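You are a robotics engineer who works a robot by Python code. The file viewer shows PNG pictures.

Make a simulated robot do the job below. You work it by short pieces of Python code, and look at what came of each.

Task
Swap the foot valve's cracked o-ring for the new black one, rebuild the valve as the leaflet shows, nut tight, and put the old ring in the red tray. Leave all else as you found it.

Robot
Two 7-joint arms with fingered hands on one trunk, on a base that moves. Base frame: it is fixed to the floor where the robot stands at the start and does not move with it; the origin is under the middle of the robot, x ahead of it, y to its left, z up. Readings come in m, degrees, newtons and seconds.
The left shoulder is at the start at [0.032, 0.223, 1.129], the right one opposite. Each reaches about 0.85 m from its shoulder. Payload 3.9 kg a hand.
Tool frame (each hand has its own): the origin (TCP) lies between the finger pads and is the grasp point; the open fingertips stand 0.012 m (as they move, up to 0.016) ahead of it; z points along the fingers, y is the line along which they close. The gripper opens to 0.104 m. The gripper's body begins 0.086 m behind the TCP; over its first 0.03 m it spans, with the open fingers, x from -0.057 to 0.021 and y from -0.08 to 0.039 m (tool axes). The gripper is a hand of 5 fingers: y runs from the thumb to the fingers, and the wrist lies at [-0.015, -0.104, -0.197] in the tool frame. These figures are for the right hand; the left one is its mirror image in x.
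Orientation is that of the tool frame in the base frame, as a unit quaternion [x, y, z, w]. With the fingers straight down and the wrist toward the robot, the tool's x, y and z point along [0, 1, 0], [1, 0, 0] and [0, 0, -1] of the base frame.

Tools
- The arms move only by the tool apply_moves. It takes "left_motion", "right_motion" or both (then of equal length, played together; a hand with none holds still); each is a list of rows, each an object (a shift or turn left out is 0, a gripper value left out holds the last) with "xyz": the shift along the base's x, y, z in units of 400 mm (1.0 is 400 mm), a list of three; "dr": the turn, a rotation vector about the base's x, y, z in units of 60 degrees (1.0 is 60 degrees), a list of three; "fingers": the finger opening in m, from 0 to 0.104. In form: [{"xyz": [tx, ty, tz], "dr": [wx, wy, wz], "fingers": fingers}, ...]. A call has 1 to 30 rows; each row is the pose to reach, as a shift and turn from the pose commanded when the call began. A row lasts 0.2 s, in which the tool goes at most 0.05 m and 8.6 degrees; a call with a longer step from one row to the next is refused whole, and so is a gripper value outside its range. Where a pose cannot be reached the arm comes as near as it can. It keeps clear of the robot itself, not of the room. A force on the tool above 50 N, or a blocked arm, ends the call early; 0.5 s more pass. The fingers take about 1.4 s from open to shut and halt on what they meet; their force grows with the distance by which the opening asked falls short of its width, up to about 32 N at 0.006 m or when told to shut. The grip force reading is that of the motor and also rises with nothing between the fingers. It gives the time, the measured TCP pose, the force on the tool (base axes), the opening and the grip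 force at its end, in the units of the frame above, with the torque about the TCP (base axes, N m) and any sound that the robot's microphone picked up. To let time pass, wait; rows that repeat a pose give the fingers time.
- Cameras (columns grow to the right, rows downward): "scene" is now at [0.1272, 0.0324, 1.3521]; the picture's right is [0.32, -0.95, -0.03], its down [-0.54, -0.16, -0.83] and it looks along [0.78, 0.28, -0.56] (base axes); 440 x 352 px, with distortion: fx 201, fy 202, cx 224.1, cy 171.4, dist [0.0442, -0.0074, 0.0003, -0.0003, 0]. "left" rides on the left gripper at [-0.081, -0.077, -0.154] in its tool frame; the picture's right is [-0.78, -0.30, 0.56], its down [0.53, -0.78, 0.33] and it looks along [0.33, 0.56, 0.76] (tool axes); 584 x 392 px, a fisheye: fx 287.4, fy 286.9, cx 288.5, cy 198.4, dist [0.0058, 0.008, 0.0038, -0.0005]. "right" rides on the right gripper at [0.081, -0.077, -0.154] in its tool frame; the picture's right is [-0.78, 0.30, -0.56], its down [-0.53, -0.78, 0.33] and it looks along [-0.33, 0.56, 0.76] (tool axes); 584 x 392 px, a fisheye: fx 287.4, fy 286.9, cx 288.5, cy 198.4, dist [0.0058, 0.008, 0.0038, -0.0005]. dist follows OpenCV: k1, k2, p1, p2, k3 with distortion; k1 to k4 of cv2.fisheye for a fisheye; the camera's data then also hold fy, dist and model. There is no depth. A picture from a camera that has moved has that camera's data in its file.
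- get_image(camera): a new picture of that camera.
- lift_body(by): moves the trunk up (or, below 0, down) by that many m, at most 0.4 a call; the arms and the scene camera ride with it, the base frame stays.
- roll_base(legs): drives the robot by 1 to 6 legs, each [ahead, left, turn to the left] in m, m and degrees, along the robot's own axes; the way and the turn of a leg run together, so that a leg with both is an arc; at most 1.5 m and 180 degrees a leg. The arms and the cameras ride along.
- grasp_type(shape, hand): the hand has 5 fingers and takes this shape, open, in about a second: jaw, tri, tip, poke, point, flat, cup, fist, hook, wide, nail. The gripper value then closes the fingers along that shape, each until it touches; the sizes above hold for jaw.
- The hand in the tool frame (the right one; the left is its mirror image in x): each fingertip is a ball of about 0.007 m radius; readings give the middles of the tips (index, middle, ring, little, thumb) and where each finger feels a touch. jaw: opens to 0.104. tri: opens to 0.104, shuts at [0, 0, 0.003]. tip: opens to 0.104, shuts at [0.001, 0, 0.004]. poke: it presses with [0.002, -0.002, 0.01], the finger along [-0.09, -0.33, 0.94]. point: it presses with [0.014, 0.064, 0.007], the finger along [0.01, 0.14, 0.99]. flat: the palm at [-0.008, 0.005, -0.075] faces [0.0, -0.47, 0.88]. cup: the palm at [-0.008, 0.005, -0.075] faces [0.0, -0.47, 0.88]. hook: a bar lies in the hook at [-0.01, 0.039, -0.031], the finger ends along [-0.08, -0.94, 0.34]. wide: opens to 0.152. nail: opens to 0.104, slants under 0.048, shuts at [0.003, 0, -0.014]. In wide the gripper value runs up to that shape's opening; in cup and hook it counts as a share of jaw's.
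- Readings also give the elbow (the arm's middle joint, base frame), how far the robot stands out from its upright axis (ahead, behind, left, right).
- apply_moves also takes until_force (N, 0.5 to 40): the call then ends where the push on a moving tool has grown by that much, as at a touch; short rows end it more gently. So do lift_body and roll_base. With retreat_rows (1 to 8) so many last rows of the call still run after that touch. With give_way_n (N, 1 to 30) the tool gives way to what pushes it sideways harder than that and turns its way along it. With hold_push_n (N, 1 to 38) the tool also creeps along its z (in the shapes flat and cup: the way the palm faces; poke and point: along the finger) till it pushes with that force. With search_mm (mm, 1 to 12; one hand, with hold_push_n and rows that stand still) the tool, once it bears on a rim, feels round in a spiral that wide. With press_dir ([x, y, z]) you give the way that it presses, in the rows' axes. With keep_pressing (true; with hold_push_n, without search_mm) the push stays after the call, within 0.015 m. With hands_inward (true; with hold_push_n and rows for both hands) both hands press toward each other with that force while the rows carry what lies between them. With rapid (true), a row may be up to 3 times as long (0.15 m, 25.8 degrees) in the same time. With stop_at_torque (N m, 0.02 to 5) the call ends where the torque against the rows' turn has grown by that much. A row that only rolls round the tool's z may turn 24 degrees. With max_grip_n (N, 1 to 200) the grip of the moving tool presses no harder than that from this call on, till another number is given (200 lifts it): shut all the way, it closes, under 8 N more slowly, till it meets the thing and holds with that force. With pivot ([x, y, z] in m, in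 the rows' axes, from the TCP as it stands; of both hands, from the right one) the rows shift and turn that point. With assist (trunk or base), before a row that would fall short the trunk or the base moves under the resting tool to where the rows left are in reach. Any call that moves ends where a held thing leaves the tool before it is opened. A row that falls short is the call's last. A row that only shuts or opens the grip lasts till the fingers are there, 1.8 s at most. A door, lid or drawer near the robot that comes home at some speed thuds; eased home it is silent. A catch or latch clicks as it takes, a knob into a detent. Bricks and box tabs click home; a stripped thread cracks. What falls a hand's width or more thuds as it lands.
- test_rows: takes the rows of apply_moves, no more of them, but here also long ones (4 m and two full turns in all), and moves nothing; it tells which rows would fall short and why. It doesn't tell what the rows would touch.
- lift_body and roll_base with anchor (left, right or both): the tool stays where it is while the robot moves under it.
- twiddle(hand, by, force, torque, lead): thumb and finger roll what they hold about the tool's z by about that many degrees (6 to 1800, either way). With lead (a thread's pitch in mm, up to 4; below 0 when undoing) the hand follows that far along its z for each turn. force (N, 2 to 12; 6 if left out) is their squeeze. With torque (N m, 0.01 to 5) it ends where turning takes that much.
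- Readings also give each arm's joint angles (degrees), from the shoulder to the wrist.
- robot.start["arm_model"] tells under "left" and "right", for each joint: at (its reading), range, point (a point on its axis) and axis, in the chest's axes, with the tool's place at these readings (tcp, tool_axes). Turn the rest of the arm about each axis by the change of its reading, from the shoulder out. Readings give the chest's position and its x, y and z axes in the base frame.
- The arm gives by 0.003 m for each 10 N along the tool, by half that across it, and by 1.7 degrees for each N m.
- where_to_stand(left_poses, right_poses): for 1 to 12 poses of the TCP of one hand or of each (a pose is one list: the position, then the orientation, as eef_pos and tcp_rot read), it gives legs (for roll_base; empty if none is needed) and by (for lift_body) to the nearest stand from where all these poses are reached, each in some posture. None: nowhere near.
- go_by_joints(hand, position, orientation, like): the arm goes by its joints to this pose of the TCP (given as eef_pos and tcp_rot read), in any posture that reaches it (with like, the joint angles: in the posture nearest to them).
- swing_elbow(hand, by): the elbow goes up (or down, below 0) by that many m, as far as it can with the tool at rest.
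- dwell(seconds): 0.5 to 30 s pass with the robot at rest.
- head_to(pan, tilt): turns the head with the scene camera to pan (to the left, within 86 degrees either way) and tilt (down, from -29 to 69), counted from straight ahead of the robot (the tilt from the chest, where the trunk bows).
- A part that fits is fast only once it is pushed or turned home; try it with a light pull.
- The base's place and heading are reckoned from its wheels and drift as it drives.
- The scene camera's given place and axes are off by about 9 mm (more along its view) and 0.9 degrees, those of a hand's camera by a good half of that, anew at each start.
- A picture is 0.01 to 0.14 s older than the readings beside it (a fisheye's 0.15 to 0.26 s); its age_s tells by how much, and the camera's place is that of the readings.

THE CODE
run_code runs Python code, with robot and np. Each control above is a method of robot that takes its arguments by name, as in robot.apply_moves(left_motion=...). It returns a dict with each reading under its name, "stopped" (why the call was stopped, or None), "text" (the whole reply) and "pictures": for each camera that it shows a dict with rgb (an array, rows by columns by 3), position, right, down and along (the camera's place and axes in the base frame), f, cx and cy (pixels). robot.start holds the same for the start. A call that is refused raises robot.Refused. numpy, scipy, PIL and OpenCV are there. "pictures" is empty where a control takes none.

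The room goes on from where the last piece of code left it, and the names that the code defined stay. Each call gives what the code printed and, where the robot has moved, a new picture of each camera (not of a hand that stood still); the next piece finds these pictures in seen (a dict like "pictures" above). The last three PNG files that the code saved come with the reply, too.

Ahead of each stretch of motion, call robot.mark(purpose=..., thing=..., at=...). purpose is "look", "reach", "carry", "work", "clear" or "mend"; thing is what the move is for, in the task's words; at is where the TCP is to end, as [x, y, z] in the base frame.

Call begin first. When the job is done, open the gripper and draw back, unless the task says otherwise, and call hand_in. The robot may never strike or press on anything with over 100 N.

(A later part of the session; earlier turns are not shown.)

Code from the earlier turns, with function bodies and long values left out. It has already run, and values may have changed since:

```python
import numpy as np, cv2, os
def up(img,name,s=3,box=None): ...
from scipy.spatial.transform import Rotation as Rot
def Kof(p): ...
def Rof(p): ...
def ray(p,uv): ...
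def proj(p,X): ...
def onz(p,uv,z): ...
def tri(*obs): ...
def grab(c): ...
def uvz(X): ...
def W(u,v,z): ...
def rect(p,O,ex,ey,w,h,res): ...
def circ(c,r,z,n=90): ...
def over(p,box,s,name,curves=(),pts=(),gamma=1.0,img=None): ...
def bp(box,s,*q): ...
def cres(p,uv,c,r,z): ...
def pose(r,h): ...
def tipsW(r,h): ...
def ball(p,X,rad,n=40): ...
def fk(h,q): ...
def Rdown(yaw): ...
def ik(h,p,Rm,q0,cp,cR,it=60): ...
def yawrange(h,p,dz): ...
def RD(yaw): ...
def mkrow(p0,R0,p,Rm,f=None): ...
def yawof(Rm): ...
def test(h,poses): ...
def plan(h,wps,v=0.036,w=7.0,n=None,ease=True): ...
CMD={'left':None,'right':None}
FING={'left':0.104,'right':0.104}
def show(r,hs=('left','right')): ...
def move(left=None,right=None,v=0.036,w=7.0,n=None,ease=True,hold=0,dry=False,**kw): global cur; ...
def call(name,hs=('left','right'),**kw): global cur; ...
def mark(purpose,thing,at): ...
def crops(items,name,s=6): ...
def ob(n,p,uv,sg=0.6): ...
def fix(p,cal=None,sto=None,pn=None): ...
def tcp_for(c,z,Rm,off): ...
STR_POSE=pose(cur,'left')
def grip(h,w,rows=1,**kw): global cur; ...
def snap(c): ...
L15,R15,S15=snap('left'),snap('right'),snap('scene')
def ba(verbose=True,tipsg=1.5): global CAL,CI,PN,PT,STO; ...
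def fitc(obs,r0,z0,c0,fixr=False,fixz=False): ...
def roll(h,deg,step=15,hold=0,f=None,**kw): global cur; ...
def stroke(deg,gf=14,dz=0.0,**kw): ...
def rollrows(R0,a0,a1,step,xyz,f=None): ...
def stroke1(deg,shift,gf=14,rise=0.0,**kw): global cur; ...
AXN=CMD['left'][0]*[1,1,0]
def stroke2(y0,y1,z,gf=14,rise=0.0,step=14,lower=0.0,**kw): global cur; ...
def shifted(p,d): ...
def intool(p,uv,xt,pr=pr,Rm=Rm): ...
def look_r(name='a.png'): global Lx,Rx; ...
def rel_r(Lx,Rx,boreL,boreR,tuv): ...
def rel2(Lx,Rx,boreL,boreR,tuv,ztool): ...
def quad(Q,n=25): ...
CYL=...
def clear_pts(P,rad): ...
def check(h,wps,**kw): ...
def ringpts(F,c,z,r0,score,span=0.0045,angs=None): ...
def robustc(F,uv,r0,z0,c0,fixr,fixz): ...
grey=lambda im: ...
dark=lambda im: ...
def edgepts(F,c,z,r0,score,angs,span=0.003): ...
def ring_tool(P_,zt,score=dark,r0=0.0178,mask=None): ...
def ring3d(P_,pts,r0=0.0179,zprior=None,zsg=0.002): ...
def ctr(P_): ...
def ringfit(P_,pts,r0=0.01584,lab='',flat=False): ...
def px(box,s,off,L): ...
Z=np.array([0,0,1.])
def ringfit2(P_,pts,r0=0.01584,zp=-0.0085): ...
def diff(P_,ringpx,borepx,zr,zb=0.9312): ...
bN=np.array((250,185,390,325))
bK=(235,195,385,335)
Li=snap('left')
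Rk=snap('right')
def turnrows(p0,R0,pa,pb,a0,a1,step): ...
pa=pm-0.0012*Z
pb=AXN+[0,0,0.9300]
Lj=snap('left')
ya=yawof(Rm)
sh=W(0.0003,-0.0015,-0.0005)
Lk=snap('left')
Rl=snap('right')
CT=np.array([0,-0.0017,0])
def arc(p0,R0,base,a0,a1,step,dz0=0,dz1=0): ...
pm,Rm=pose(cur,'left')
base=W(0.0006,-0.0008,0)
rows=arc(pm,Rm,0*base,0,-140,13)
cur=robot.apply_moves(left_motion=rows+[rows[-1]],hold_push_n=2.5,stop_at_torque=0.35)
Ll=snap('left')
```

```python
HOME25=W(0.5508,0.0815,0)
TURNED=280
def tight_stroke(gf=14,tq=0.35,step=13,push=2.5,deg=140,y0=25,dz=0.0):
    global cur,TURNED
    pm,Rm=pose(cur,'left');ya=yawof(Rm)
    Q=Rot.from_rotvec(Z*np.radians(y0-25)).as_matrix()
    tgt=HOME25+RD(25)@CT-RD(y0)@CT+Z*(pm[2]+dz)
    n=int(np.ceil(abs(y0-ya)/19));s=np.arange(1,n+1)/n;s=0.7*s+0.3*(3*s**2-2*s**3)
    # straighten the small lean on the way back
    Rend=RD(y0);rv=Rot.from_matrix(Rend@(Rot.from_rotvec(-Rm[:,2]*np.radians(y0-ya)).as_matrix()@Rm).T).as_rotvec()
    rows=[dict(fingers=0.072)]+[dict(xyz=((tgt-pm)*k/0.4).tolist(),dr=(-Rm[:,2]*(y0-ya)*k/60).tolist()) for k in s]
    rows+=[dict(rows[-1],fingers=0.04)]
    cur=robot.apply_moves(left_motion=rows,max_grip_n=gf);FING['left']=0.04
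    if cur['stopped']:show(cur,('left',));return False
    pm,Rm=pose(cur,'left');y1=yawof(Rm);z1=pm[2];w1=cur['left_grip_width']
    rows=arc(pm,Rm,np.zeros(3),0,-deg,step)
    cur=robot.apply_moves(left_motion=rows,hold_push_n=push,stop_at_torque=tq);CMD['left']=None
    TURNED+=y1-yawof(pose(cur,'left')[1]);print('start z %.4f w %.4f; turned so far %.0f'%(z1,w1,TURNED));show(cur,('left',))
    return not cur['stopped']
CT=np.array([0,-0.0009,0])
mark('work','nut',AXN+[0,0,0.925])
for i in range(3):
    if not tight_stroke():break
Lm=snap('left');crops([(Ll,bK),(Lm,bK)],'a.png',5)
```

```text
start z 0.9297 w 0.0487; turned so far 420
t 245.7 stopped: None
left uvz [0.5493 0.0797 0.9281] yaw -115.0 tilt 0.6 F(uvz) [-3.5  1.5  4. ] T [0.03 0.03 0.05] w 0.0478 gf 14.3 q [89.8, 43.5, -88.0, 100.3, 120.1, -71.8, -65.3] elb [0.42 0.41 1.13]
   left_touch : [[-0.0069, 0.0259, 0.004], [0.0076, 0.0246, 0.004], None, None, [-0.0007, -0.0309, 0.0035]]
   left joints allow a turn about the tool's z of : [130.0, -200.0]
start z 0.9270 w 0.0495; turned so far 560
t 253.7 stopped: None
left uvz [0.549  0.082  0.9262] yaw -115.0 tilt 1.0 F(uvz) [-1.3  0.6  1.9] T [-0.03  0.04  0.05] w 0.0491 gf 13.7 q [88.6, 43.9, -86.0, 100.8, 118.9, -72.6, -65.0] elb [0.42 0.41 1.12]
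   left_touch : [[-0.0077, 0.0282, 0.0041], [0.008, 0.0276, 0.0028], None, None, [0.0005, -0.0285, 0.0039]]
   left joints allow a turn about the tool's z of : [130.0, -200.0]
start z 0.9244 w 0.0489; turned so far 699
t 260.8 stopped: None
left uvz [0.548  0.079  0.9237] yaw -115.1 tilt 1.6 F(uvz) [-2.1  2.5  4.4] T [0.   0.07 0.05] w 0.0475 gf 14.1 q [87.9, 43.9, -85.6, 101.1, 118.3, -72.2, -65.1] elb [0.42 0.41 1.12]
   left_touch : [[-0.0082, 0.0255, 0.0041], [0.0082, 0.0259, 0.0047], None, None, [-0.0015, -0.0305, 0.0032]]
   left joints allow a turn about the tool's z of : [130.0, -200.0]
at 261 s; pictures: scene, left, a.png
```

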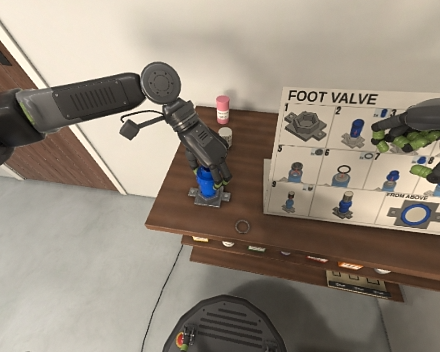

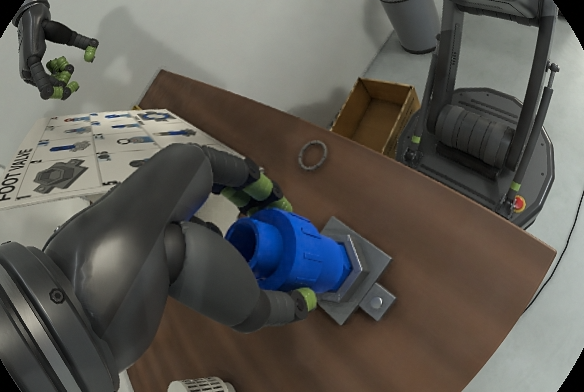

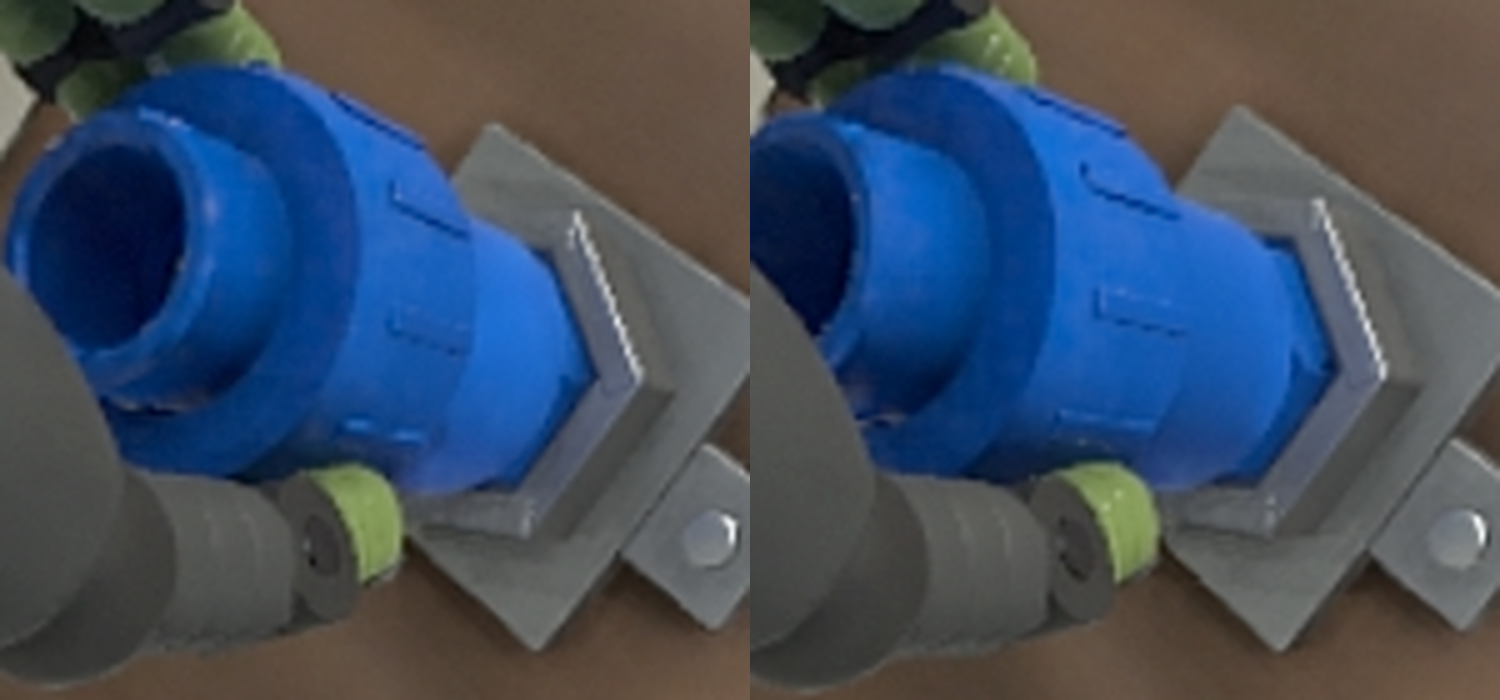

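```python
Rm1=snap('right');print(cur['chest position'],cur['chest axes'],uvz(pose(cur,'right')[0]))
crops([(Rl,(105,0,185,100)),(Rm1,(105,0,185,100))],'b.png',8)
pm,Rm=pose(cur,'left');print('tool z in uvz',uvz(Rm[:,2]))
bS=(215,190,400,335)
crops([(Lj,bS),(Lm,bS)],'a.png',4)
```

```text
[0.1178, 0.0795, 1.142] [[0.6444, 0.7619, -0.0652], [-0.7635, 0.6458, 0.0004], [0.0424, 0.0496, 0.9979]] [ 0.5451 -0.2546  1.0536]
tool z in uvz [ 0.0248 -0.0135 -0.9996]
at 261 s; pictures: b.png, a.png
```

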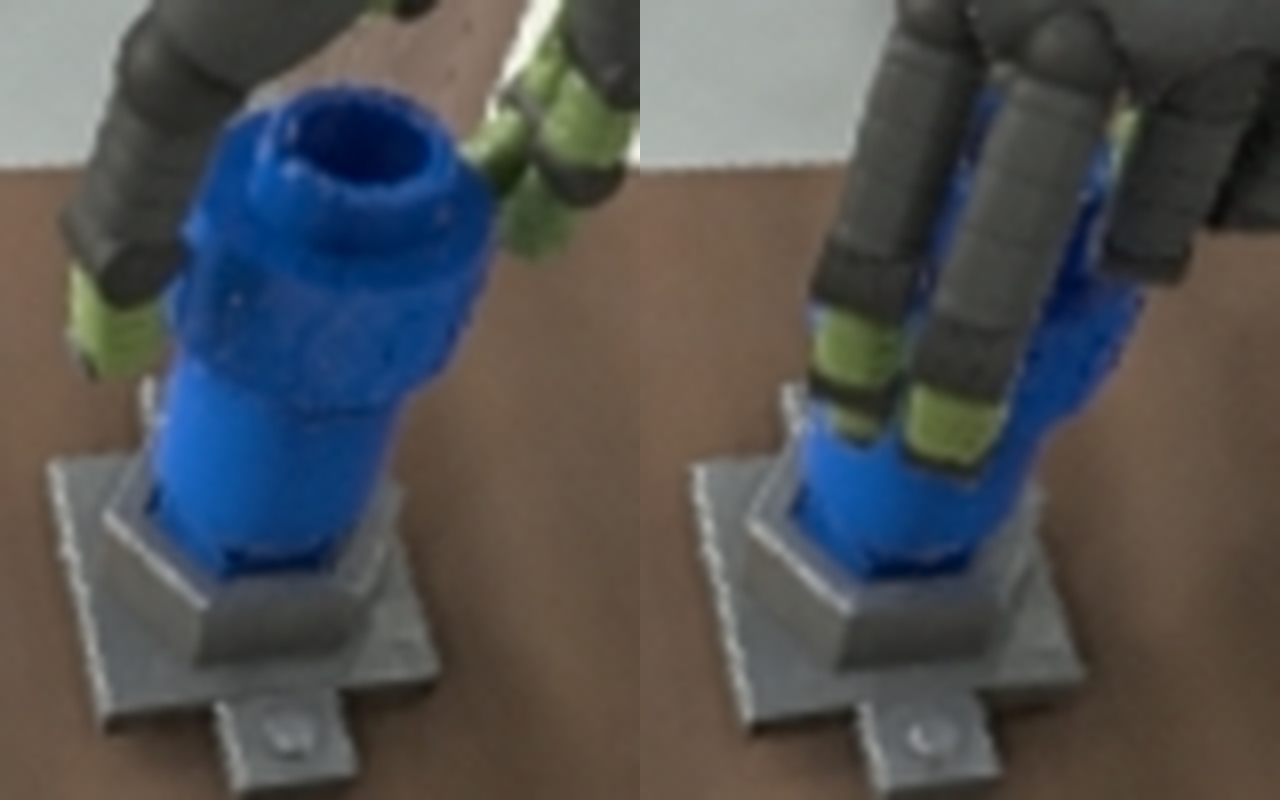

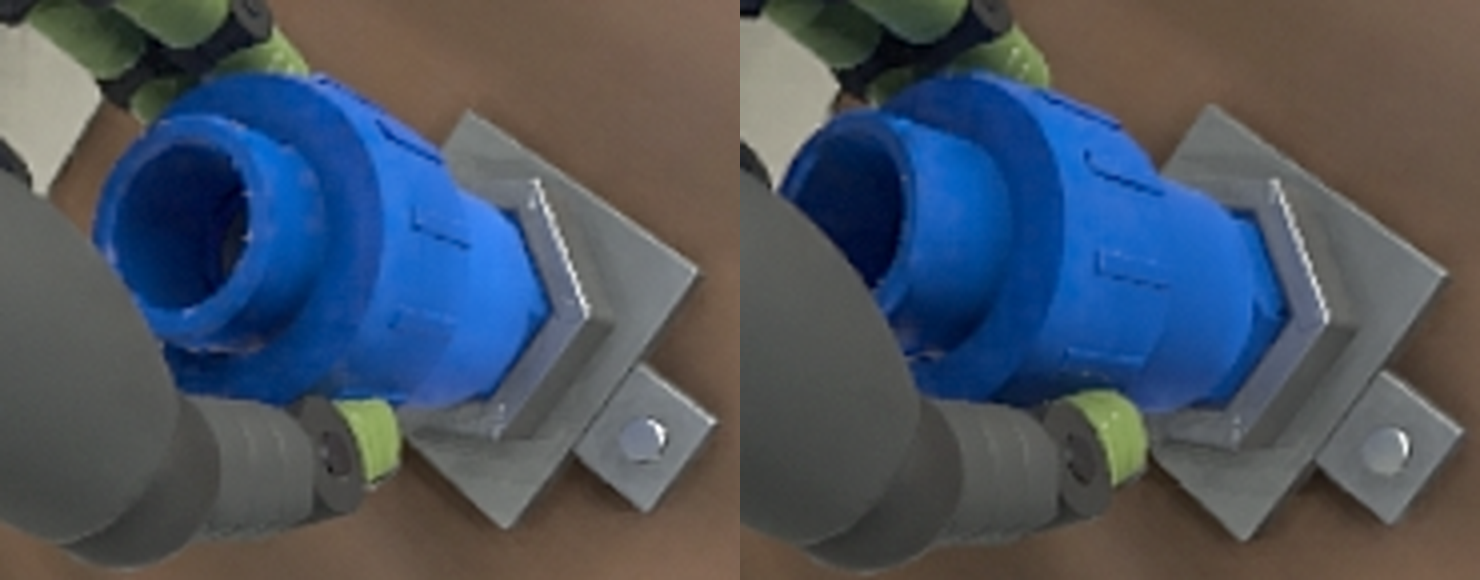

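```python
def back_swing(z,y0=25,close=None,hold=0):
    global cur
    pm,Rm=pose(cur,'left');ya=yawof(Rm);Ra_=RD(ya)
    tgt=HOME25+RD(25)@CT-RD(y0)@CT+Z*z
    p1=HOME25+RD(25)@CT-Ra_@CT+Z*z
    cur=robot.apply_moves(left_motion=[dict(fingers=0.072),mkrow(pm,Rm,p1,Ra_)]);FING['left']=0.072
    if cur['stopped']:return False
    n=int(np.ceil(abs(y0-ya)/19));s=np.arange(1,n+1)/n;s=0.7*s+0.3*(3*s**2-2*s**3)
    rows=[dict(xyz=((tgt-p1)*k/0.4).tolist(),dr=(Z*(y0-ya)*k/60).tolist()) for k in s]
    kw={}
    if close: rows+=[dict(rows[-1],fingers=0.04)];kw=dict(max_grip_n=close);FING['left']=0.04
    cur=robot.apply_moves(left_motion=rows+[rows[-1]]*hold,**kw);CMD['left']=None
    show(cur,('left',));return not cur['stopped']
back_swing(0.927,hold=1)
Ln=snap('left');crops([(Lk,bS),(Ln,bS)],'a.png',4)
Rn1=snap('right');crops([(Rl,(105,0,185,100)),(Rn1,(105,0,185,100))],'b.png',8)
```

```text
t 265.7 stopped: None
left uvz [0.5538 0.0816 0.9263] yaw 24.7 tilt 0.7 F(uvz) [-0.3 -0.5  0.7] T [ 0.03 -0.02  0.03] w 0.0744 gf 0.1 q [92.2, 32.9, -91.7, 128.5, 54.0, -105.3, 114.8] elb [0.45 0.36 1.13]
   left joints allow a turn about the tool's z of : [270.0, -60.0]
at 266 s; pictures: scene, left, a.png, b.png
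```

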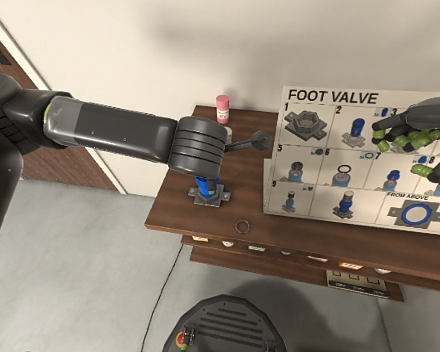

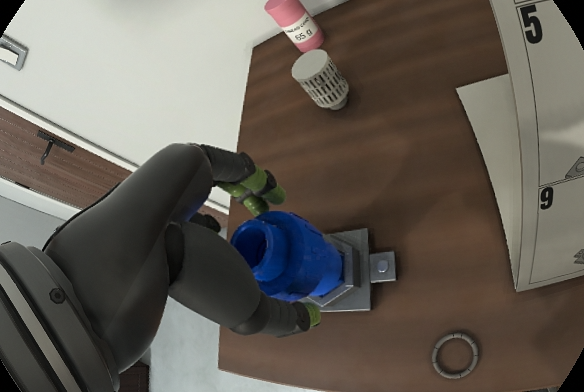

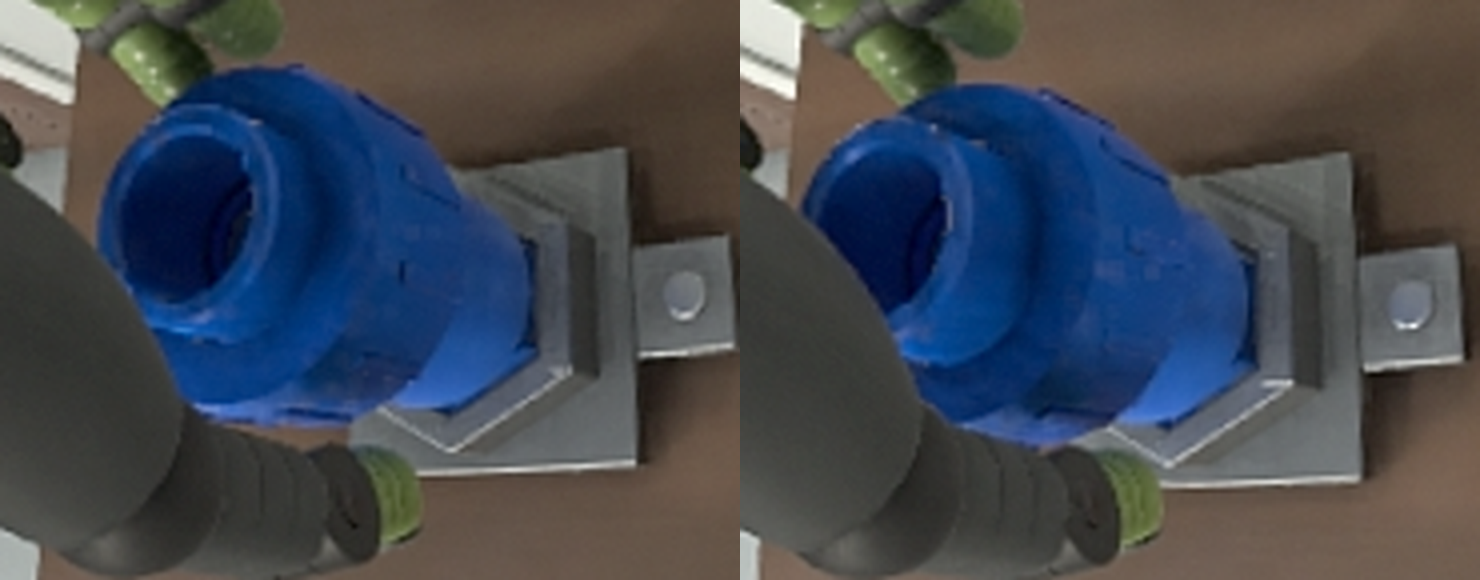

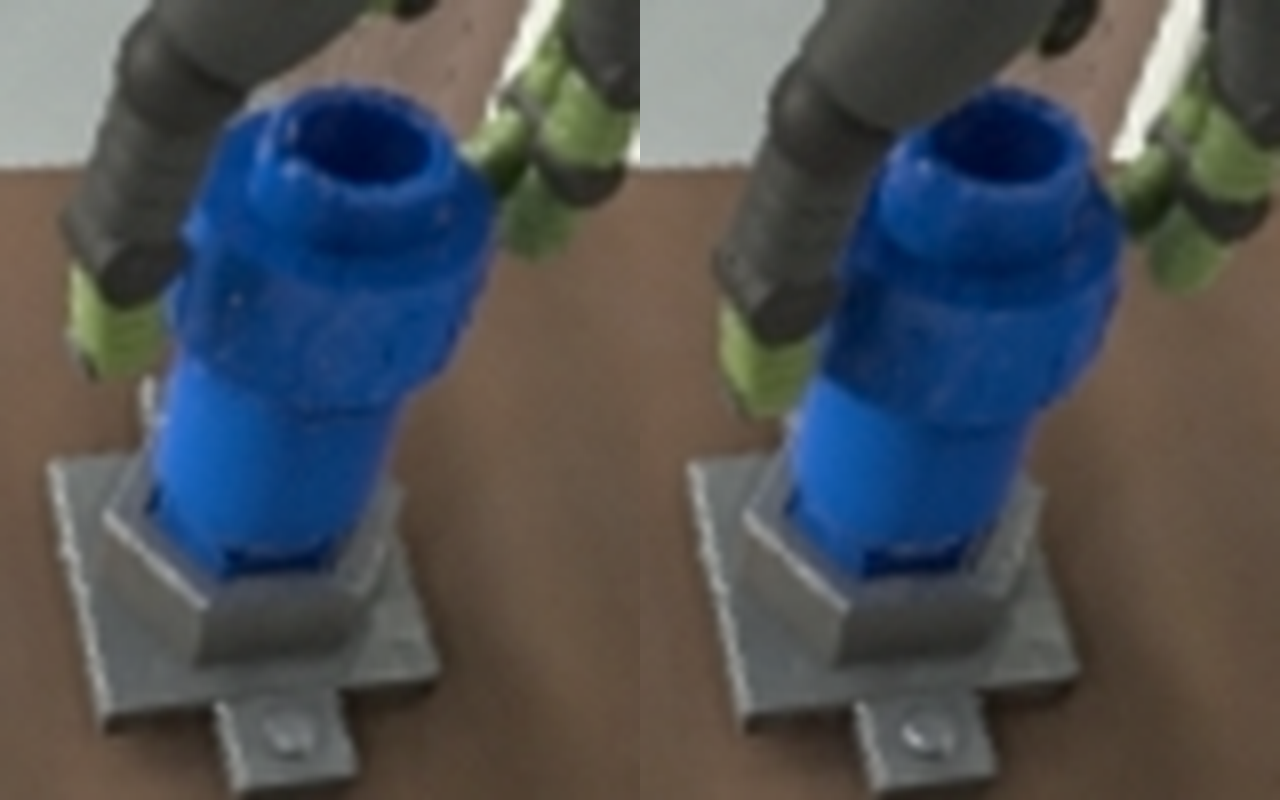

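```python
def turn_stroke(z,gf=14,tq=0.35,step=13,deg=140,drop=0.0014,centre=True,y0=25):
    global cur,TURNED
    pm,Rm=pose(cur,'left')
    if centre:
        tgt=HOME25+RD(25)@CT-RD(y0)@CT+Z*z
        r=mkrow(pm,Rm,tgt,RD(y0))
        cur=robot.apply_moves(left_motion=[r,dict(r,fingers=0.04)],max_grip_n=gf);FING['left']=0.04
        show(cur,('left',))
    pm,Rm=pose(cur,'left');y1=yawof(Rm)
    rows=arc(pm,RD(y0),np.zeros(3),0,-deg,step,0,-drop)
    cur=robot.apply_moves(left_motion=rows+[rows[-1]],stop_at_torque=tq);CMD['left']=None
    TURNED+=y1-yawof(pose(cur,'left')[1]);print('turned so far %.0f'%TURNED);show(cur,('left',))
    return not cur['stopped']
turn_stroke(0.9275)
Lo=snap('left');crops([(Lj,bS),(Lo,bS)],'a.png',4)
```

```text
t 267.3 stopped: None
left uvz [0.5505 0.0816 0.9265] yaw 25.0 tilt 0.3 F(uvz) [0.3 0.8 0.2] T [-0.   -0.01  0.02] w 0.0487 gf 13.6 q [94.7, 32.1, -94.1, 128.6, 56.0, -104.9, 116.6] elb [0.46 0.35 1.14]
   left_touch : [[-0.0082, 0.0263, 0.0043], [0.0067, 0.026, 0.0043], None, None, [-0.0001, -0.0295, 0.0025]]
   left joints allow a turn about the tool's z of : [270.0, -60.0]
turned so far 839
t 269.9 stopped: None
left uvz [0.5495 0.0791 0.9258] yaw -115.0 tilt 0.3 F(uvz) [-0.5  1.7  0.8] T [ 0.05 -0.03  0.01] w 0.0478 gf 13.6 q [91.6, 43.6, -89.4, 100.7, 121.0, -71.6, -65.1] elb [0.42 0.41 1.13]
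   left_touch : [[-0.0077, 0.0255, 0.0041], [0.007, 0.0262, 0.0048], None, None, [-0.0011, -0.0302, 0.0026]]
   left joints allow a turn about the tool's z of : [130.0, -200.0]
at 270 s; pictures: scene, left, a.png
```

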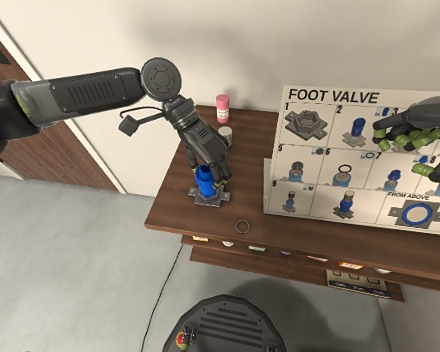

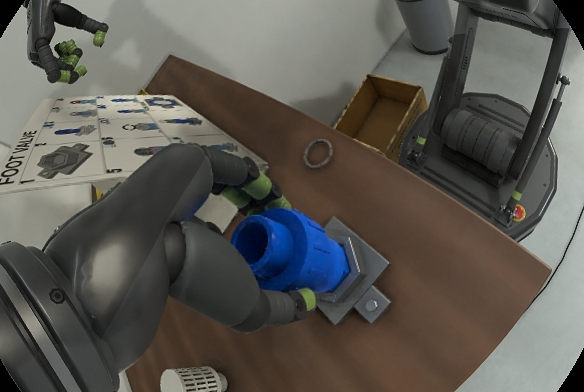

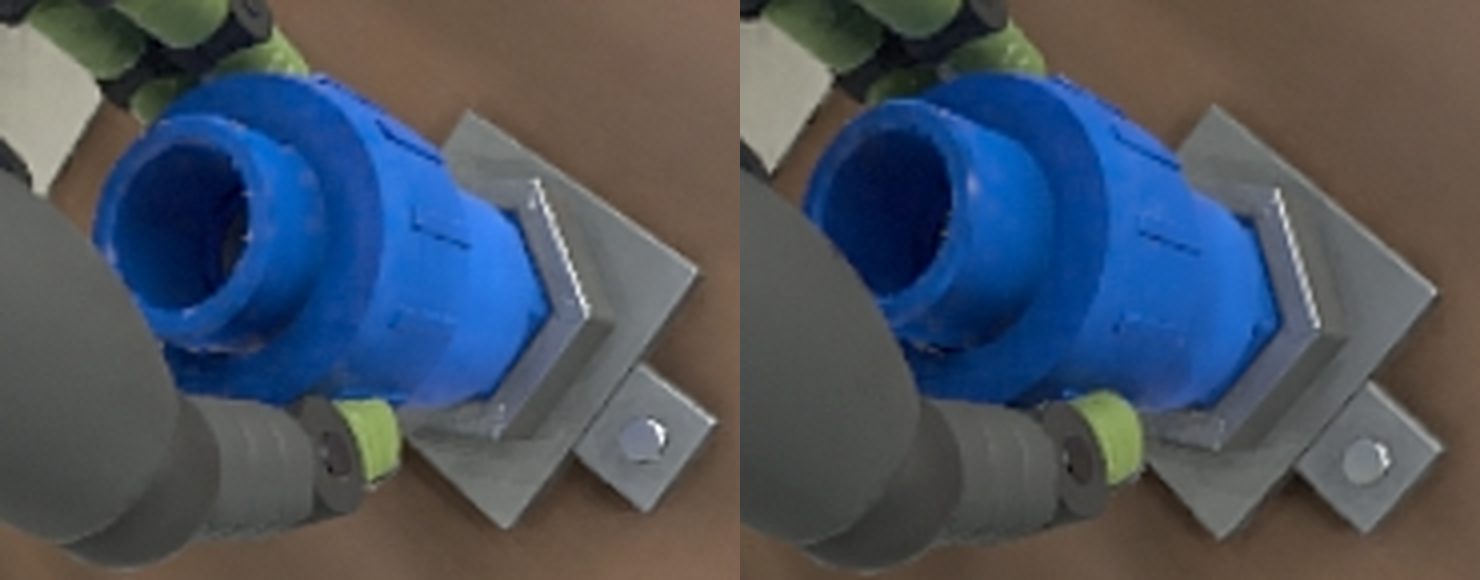

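```python
back_swing(0.9262,close=20)
turn_stroke(0.9262,tq=0.25,step=11,centre=False)
Lp=snap('left');crops([(Lo,bS),(Lp,bS)],'a.png',4)
```

```text
t 275.0 stopped: None
left uvz [0.5501 0.0816 0.9268] yaw 24.9 tilt 0.2 F(uvz) [ 0.2  1.6 -0.4] T [ 0.02 -0.01  0.  ] w 0.0472 gf 19.9 q [95.5, 32.1, -95.8, 128.6, 55.7, -103.6, 117.3] elb [0.45 0.35 1.15]
   left_touch : [[-0.0065, 0.0268, 0.0033], [0.0076, 0.0268, 0.0041], None, None, [-0.0009, -0.0294, 0.0032]]
   left joints allow a turn about the tool's z of : [270.0, -60.0]
turned so far 979
t 278.0 stopped: None
left uvz [0.5493 0.0811 0.924 ] yaw -115.0 tilt 0.5 F(uvz) [0.  0.8 2.2] T [ 0.06 -0.02  0.05] w 0.0453 gf 20.0 q [92.8, 43.9, -91.4, 100.4, 122.7, -70.5, -66.5] elb [0.42 0.41 1.13]
   left_touch : [[-0.008, 0.0255, 0.0043], [0.0082, 0.0256, 0.0034], None, None, [0.0005, -0.0283, 0.0031]]
   left joints allow a turn about the tool's z of : [130.0, -200.0]
at 278 s; pictures: scene, a.png
```

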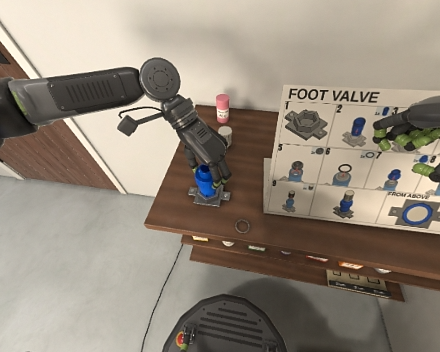

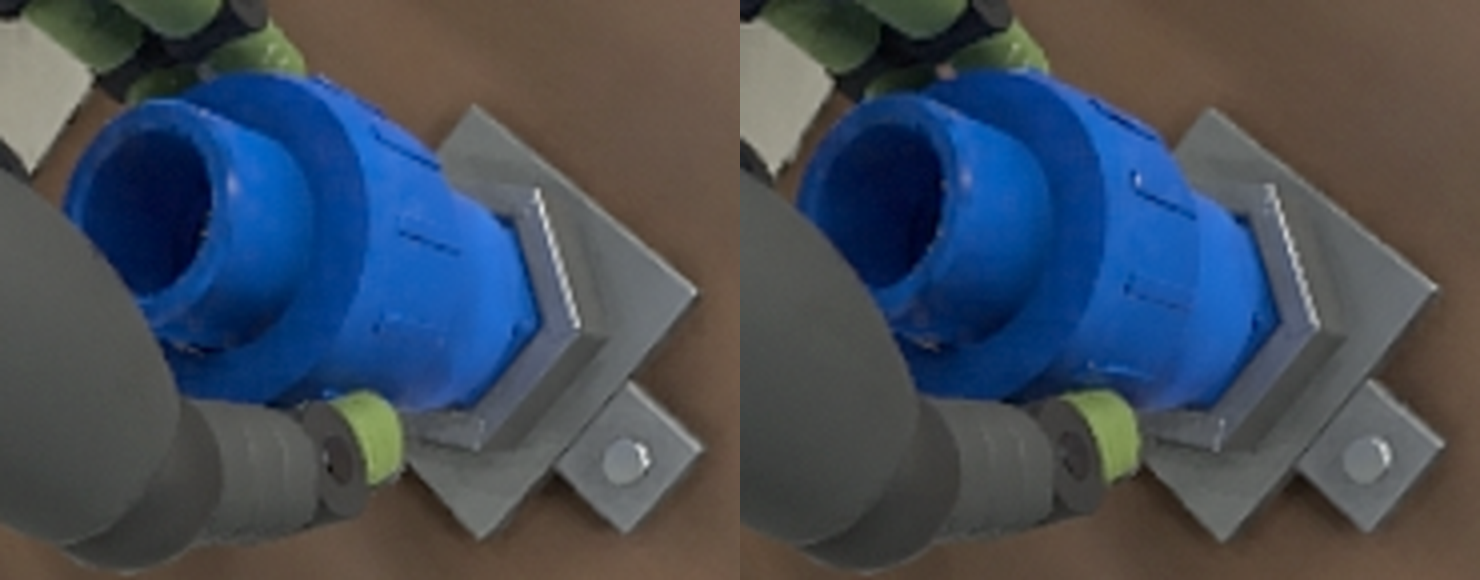

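```python
back_swing(0.9255,close=28)
turn_stroke(0.9255,tq=0.30,step=8,centre=False)
Lq=snap('left');crops([(Lp,bS),(Lq,bS)],'a.png',4)
print(cur['text'][-600:])
```

```text
t 283.1 stopped: None
left uvz [0.5519 0.0807 0.9272] yaw 25.3 tilt 0.5 F(uvz) [-1.1 -0.9 -1.8] T [-0.01  0.03  0.01] w 0.044 gf 27.1 q [96.8, 31.9, -96.7, 128.1, 57.1, -102.7, 117.8] elb [0.46 0.35 1.16]
   left_touch : [[-0.0081, 0.028, 0.0042], [0.0083, 0.0271, 0.0039], None, None, [-0.0003, -0.0293, 0.0038]]
   left joints allow a turn about the tool's z of : [270.0, -60.0]
turned so far 1089
t 286.9 stopped: stopped in row 15 (left hand): the torque grew by the amount asked; the commanded pose is now the measured one
left uvz [0.5502 0.0808 0.9251] yaw -84.7 tilt 0.3 F(uvz) [-2.7  0.3  0.4] T [-0.04  0.02  0.25] w 0.0437 gf 21.9 q [95.7, 50.8, -96.6, 112.1, 108.1, -52.4, -32.0] elb [0.39 0.43 1.15]
   left_touch : [[-0.0078, 0.0265, 0.0038], [0.0077, 0.0255, 0.0043], None, None, [-0.0012, -0.0295, 0.003]]
   left joints allow a turn about the tool's z of : [160.0, -170.0]
   stopped in row 15 (left hand) : the torque grew by the amount asked; the commanded pose is now the measured one
, [0.0023, -0.0284, -0.0151]]
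right_joint angles: [85.0, 72.0, -57.5, 126.3, -87.6, 75.5, -163.6]
right_elbow: [0.62, -0.1461, 1.1391]
left joints allow a turn about the tool's z of: [160.0, -170.0]
trunk travel left (down, up): [-0.262, 0.129]
robot x, y, heading: [0.1247, 0.0855, 49.8]
stands out: [0.468, 0.388, 0.531, 0.604]
chest position: [0.1187, 0.078, 1.1467]
chest axes: [[0.6447, 0.762, -0.0616], [-0.7634, 0.6459, 0.0006], [0.0403, 0.0467, 0.9981]]
head pan, tilt: [9.9, 48.0]
stopped in row 15 (left hand): the torque grew by the amount asked; the commanded pose is now the measured one
at 287 s; pictures: scene, left, a.png
```

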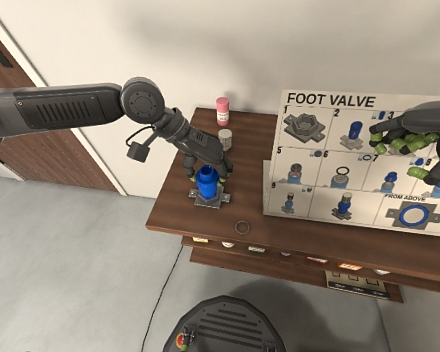

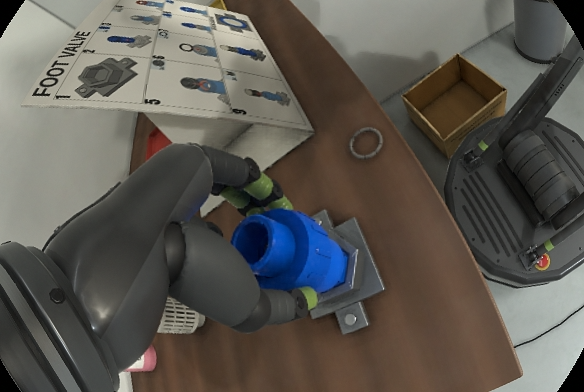

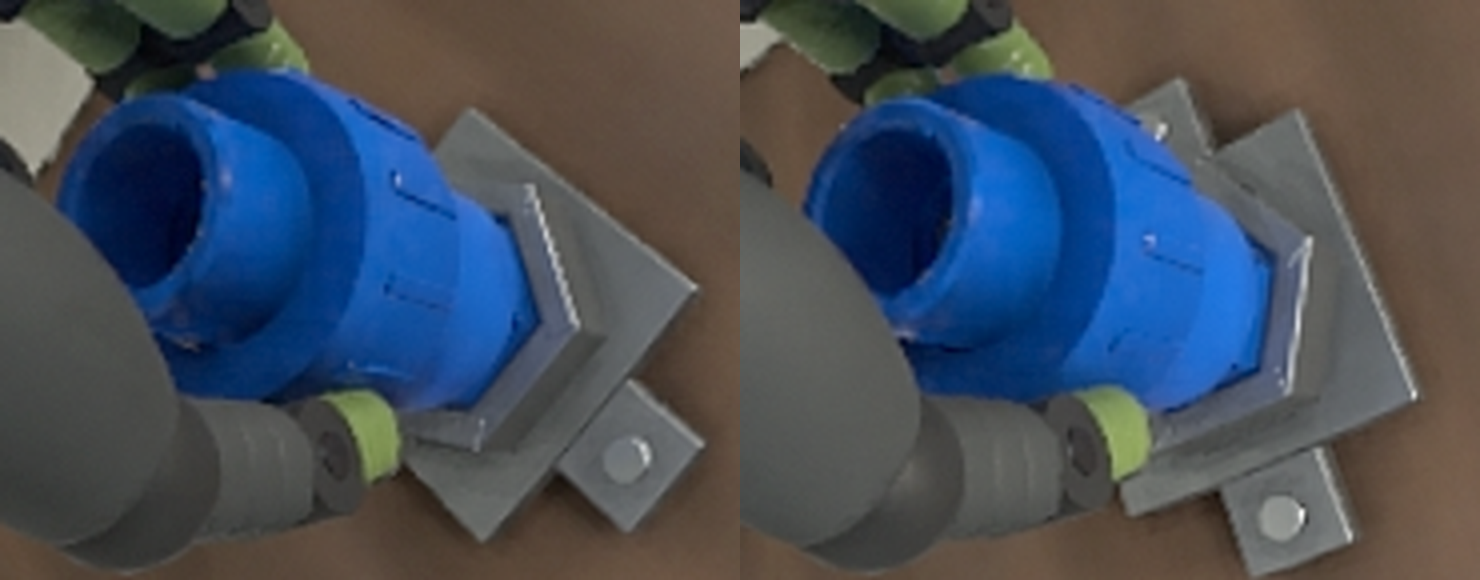

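```python
def nudge(deg,tq=1.0,f=None,**kw):
    global cur
    r=dict(dr=[0,0,-deg/60])
    if f is not None:r['fingers']=f;FING['left']=f
    cur=robot.apply_moves(left_motion=[r,r],stop_at_torque=tq,**kw)
    p,Rm=pose(cur,'left');print('t',cur['time'],'yaw %.1f'%yawof(Rm),'T',uvz(cur['left_wrist_torque']).round(2),'F',uvz(cur['left_ft_force']).round(1),'gf',cur['left_grip_force'],'w',cur['left_grip_width'],cur['stopped'],[ (k,cur[k]) for k in cur if 'sound' in k or 'heard' in k])
    return cur['left_wrist_torque'][2]
grip('left',0.033,1,max_grip_n=28)
for i in range(4):
    t=nudge(5,tq=0.45)
    if t>0.6 or cur['stopped']:break
Lr=snap('left');crops([(Lq,bS),(Lr,bS)],'a.png',4)
```

```text
t 287.4 stopped: None
left uvz [0.55   0.0806 0.9251] yaw -84.7 tilt 0.4 F(uvz) [-3.1  0.7  0. ] T [-0.01 -0.02  0.32] w 0.0424 gf 27.3 q [95.6, 50.7, -96.6, 112.2, 108.0, -52.3, -31.8] elb [0.39 0.43 1.15]
   left_mean force : [-1.73, -1.53, -0.03]
   left_touch : [[-0.0085, 0.0254, 0.0037], [0.0079, 0.0257, 0.0042], None, None, [-0.0001, -0.0301, 0.0036]]
   right_mean force : [0.0, -0.21, 0.36]
   left joints allow a turn about the tool's z of : [160.0, -170.0]
t 287.9 yaw -89.6 T [-0.04 -0.05  0.43] F [-3.1  1.9  1.2] gf 28.1 w 0.0419 None []
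t 288.4 yaw -94.3 T [-0.03  0.02  0.47] F [-1.9 -0.1  0.1] gf 28.0 w 0.0417 None []
t 288.9 yaw -99.0 T [ 0.04 -0.    0.5 ] F [-2.4  1.8  1.3] gf 28.4 w 0.0421 None []
t 289.4 yaw -104.3 T [ 0.03 -0.02  0.64] F [-2.5  1.9  0.4] gf 28.0 w 0.042 None []
at 289 s; pictures: scene, left, a.png
```

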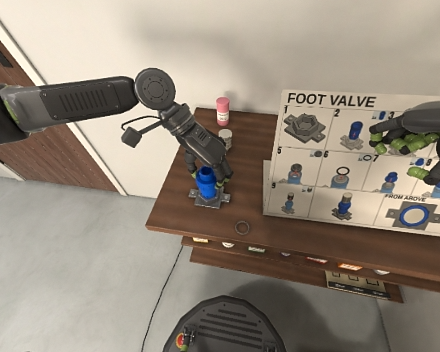

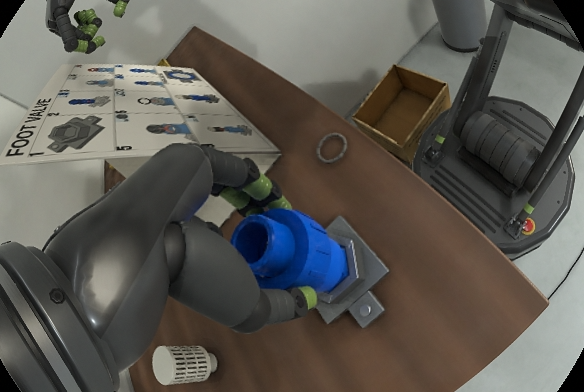

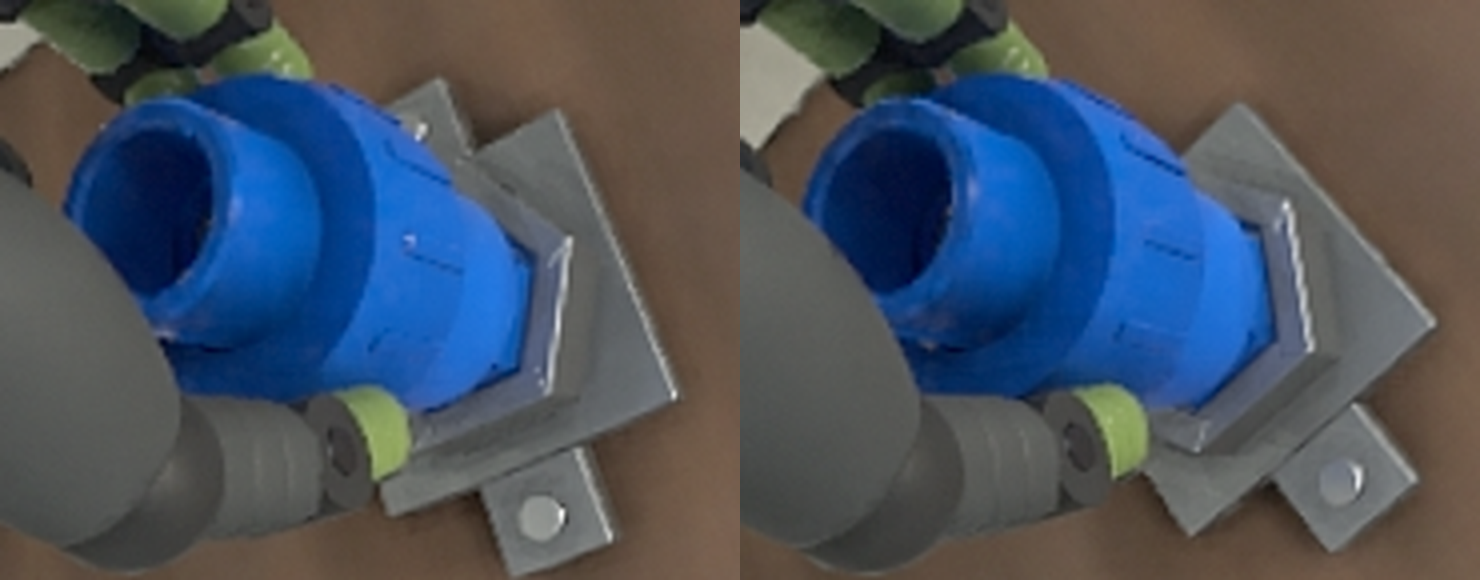

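```python
allp={k:v for k,v in globals().items() if isinstance(v,dict) and 'rgb' in v and 'rd' in v}
done=set()
for k,v in sorted(allp.items(),key=lambda kv:kv[1]['rd']['time']):
    r=v['rd']
    if 15<r['time']<104 and r['time'] not in done:
        done.add(r['time']);p,Rm=pose(r,'left')
        print(k,r['time'],uvz(p),'yaw %.1f'%yawof(Rm),'T',uvz(r['left_wrist_torque']).round(2),'F',uvz(r['left_ft_force']).round(1),r['left_grip_width'],r['left_grip_force'],r['stopped'])
print([k for k,v in allp.items() if v['cam']=='left' and 15<v['rd']['time']<104])
```

```text
S5 15.6 [0.5551 0.0844 1.0669] yaw -25.0 T [ 0.01 -0.01  0.01] F [-0.2  0.9 -0.2] 0.0762 0.0 None
L6 16.8 [0.5515 0.0827 0.9871] yaw -25.0 T [-0.01  0.01  0.05] F [ 0.6  0.2 -1.3] 0.061 0.0 None
L7 18.4 [0.5514 0.0827 0.9874] yaw -24.9 T [-0.02 -0.02  0.  ] F [-0.2  0.5  0.3] 0.0344 13.3 None
L8 19.8 [0.5504 0.0839 0.9993] yaw -25.0 T [-0.    0.05  0.03] F [ 0.3 -0.1 -2. ] 0.034 14.2 None
L9 23.3 [0.5499 0.0842 0.9876] yaw -5.2 T [-0.03 -0.03 -0.08] F [ 0.7  1.6 -1.4] 0.0355 13.9 None
L10 26.0 [0.5519 0.083  0.9902] yaw 45.3 T [ 0.02 -0.02 -0.02] F [ 0.1 -0.9 -0.1] 0.0347 13.8 None
L11 27.4 [0.5514 0.0829 1.0041] yaw 45.3 T [-0.02  0.04 -0.01] F [ 0.6  0.5 -0.2] 0.0355 10.3 None
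L12 31.3 [0.746  0.077  0.9164] yaw -44.9 T [-0.01  0.    0.01] F [-0.9 -0.2  0.2] 0.0347 10.1 None
L13 33.5 [0.7442 0.0755 0.8881] yaw -44.8 T [ 0.01 -0.01 -0.01] F [0.4 0.3 1.2] 0.0354 11.1 stopped in row 9 (left hand): the force on the tool changed by as much as was asked; the commanded pose now lies on the row's line, as far along as the tool got
L14 34.2 [0.744  0.0759 0.888 ] yaw -45.2 T [ 0.02  0.01 -0.01] F [ 0.7  0.3 -0.3] 0.0395 0.0 None
L15 38.2 [0.5514 0.0851 0.9846] yaw -100.0 T [ 0.    0.04 -0.02] F [0.  0.3 0. ] 0.0807 0.0 None
L16 40.9 [0.5499 0.08   0.9261] yaw -100.0 T [ 0.07 -0.03  0.02] F [-0.2  1.4 -0.4] 0.044 26.3 None
L17 42.7 [0.5513 0.0816 0.9259] yaw -76.5 T [-0.03  0.01 -0.16] F [-0.6 -0.4  0.1] 0.0442 24.1 None
L18 45.1 [0.5503 0.0802 0.9265] yaw 44.9 T [ 0.11 -0.06  0.01] F [-0.9  1.9  2.7] 0.0441 21.3 None
L19 53.0 [0.5517 0.0814 0.9281] yaw 44.8 T [ 0.03  0.01 -0.02] F [-1.9  3.   3.6] 0.0482 13.7 None
L20 63.3 [0.551  0.0823 0.9266] yaw 44.7 T [ 0.07 -0.    0.  ] F [ 1.5  0.9 -1.5] 0.0484 13.9 None
L21 71.8 [0.5501 0.0823 0.9326] yaw 24.6 T [-0.01 -0.01  0.02] F [ 2.  -0.2 -2.5] 0.0485 14.0 None
L22 79.5 [0.5486 0.0812 0.9325] yaw 24.7 T [-0.01 -0.05 -0.01] F [ 1.4  0.1 -2.5] 0.0483 14.4 None
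L23 87.0 [0.5498 0.0816 0.9347] yaw 24.7 T [ 0.05 -0.12  0.  ] F [ 1.1  0.7 -3.3] 0.0475 13.9 None
L24 94.5 [0.5503 0.0823 0.9345] yaw 24.6 T [-0.   -0.01 -0.07] F [ 0.7 -0.7 -2.8] 0.0476 14.0 None
L25 102.0 [0.5501 0.0815 0.9369] yaw 25.0 T [-0.01 -0.01 -0.01] F [-0.5 -0.3 -0.4] 0.0479 14.0 None
L26 103.2 [0.5507 0.0809 0.9527] yaw 25.0 T [ 0.01 -0.03 -0.01] F [-0.7 -0.7  0.8] 0.0479 13.8 None
['L5', 'L6', 'L7', 'L8', 'L9', 'L10', 'L11', 'L12', 'F12', 'L13', 'L14', 'L15', 'L16', 'L17', 'L18', 'L19', 'L20', 'L21', 'L22', 'L23', 'L24', 'L25', 'L26']
at 289 s; pictures: none, as the robot has not moved
```

```python
for i in range(2):
    t=nudge(4,tq=0.25)
    if t>0.78 or cur['stopped']:break
Ls=snap('left');crops([(Lr,bS),(Ls,bS)],'a.png',4)
print(cur['text'][:400])
```

```text
t 289.9 yaw -108.0 T [-0.01 -0.02  0.66] F [-1.3  0.3  0.3] gf 28.0 w 0.042 None []
t 290.8 yaw -112.2 T [-0.05  0.01  0.69] F [-0.4  1.4 -0.1] gf 27.9 w 0.0419 None []
time: 290.8
left_eef_pos: [0.3057, 0.4646, 0.9249]
left_tcp_rot: [0.974, 0.226, -0.002, -0.003]
left_ft_force: [-1.3, 0.6, -0.1]
left_wrist_torque: [-0.04, -0.03, 0.69]
left_grip_width: 0.0419
left_grip_force: 27.9
left_shape: tri
left_fingertips: [[-0.0089, 0.03, 0.0034], [0.0099, 0.0302, 0.0031], [0.0256, -0.0041, -0.0658], [0.0366, -0.0064, -0.0697], [-0.0015, -0.0337, 0.0031]]
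left_touch: [[-0
at 291 s; pictures: scene, left, a.png
```

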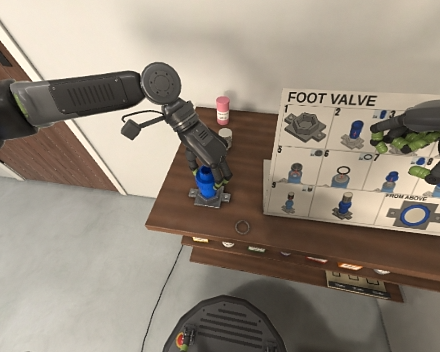

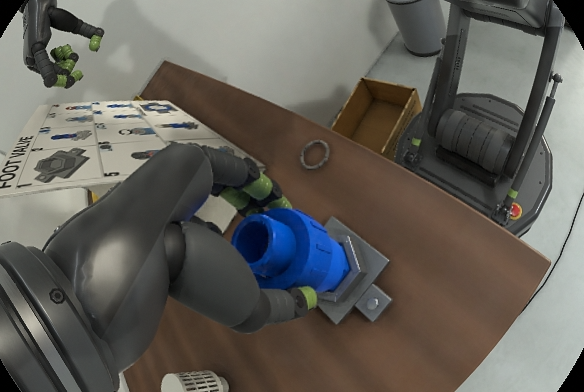

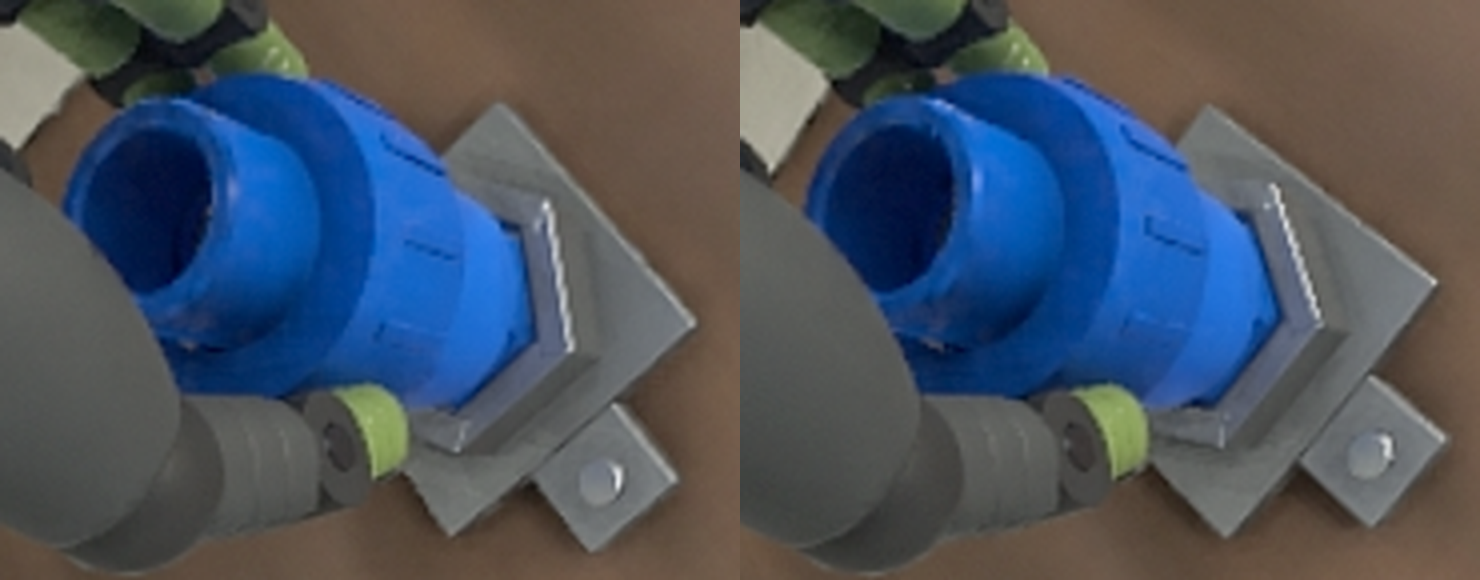

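```python
CYL['valve']=(0.55,0.083,0.03,0.956)
pm,Rm=pose(cur,'left');CMD['left']=None
mark('clear','nut',pm+[0,0,0.05])
cur=robot.apply_moves(left_motion=[dict(fingers=0.072)],max_grip_n=14);FING['left']=0.072
pm,Rm=pose(cur,'left');RS=RD(-45)
WL=[(pm+[0,0,0.03],RD(-108),0.074),(W(0.565,0.082,0.99),RD(-95),0.072),(W(0.68,0.078,0.985),RD(-60),0.064),(W(0.7442,0.0755,0.93),RS,0.06)]
check('left',WL,v=0.03)
mark('reach','strainer',STR_POSE[0])
move(left=WL,v=0.03,hold=2)
Lt=snap('left');over(Lt,tuple(bN),7,'a.png',gamma=0.8)
Rt1=snap('right');crops([(R15,(105,0,185,100)),(Rt1,(105,0,185,100))],'b.png',8)
```

```text
{'valve': (-0.007, 0), 'strainer': (0.027, 12)} elbow end [0.45 0.35 1.17]
t 295.7 stopped: None
left uvz [0.7429 0.0742 0.9289] yaw -44.7 tilt 0.4 F(uvz) [-0.4  0.2 -0.1] T [0.02 0.01 0.02] w 0.0603 gf 0.1 q [100.2, 32.2, -103.5, 79.7, 97.2, -44.5, 0.0] elb [0.45 0.36 1.17]
   left_mean force : [0.51, 0.07, -0.01]
   right_mean force : [-0.07, 0.34, 0.15]
   left joints allow a turn about the tool's z of : [70.0, -150.0]
at 296 s; pictures: scene, left, a.png, b.png
```

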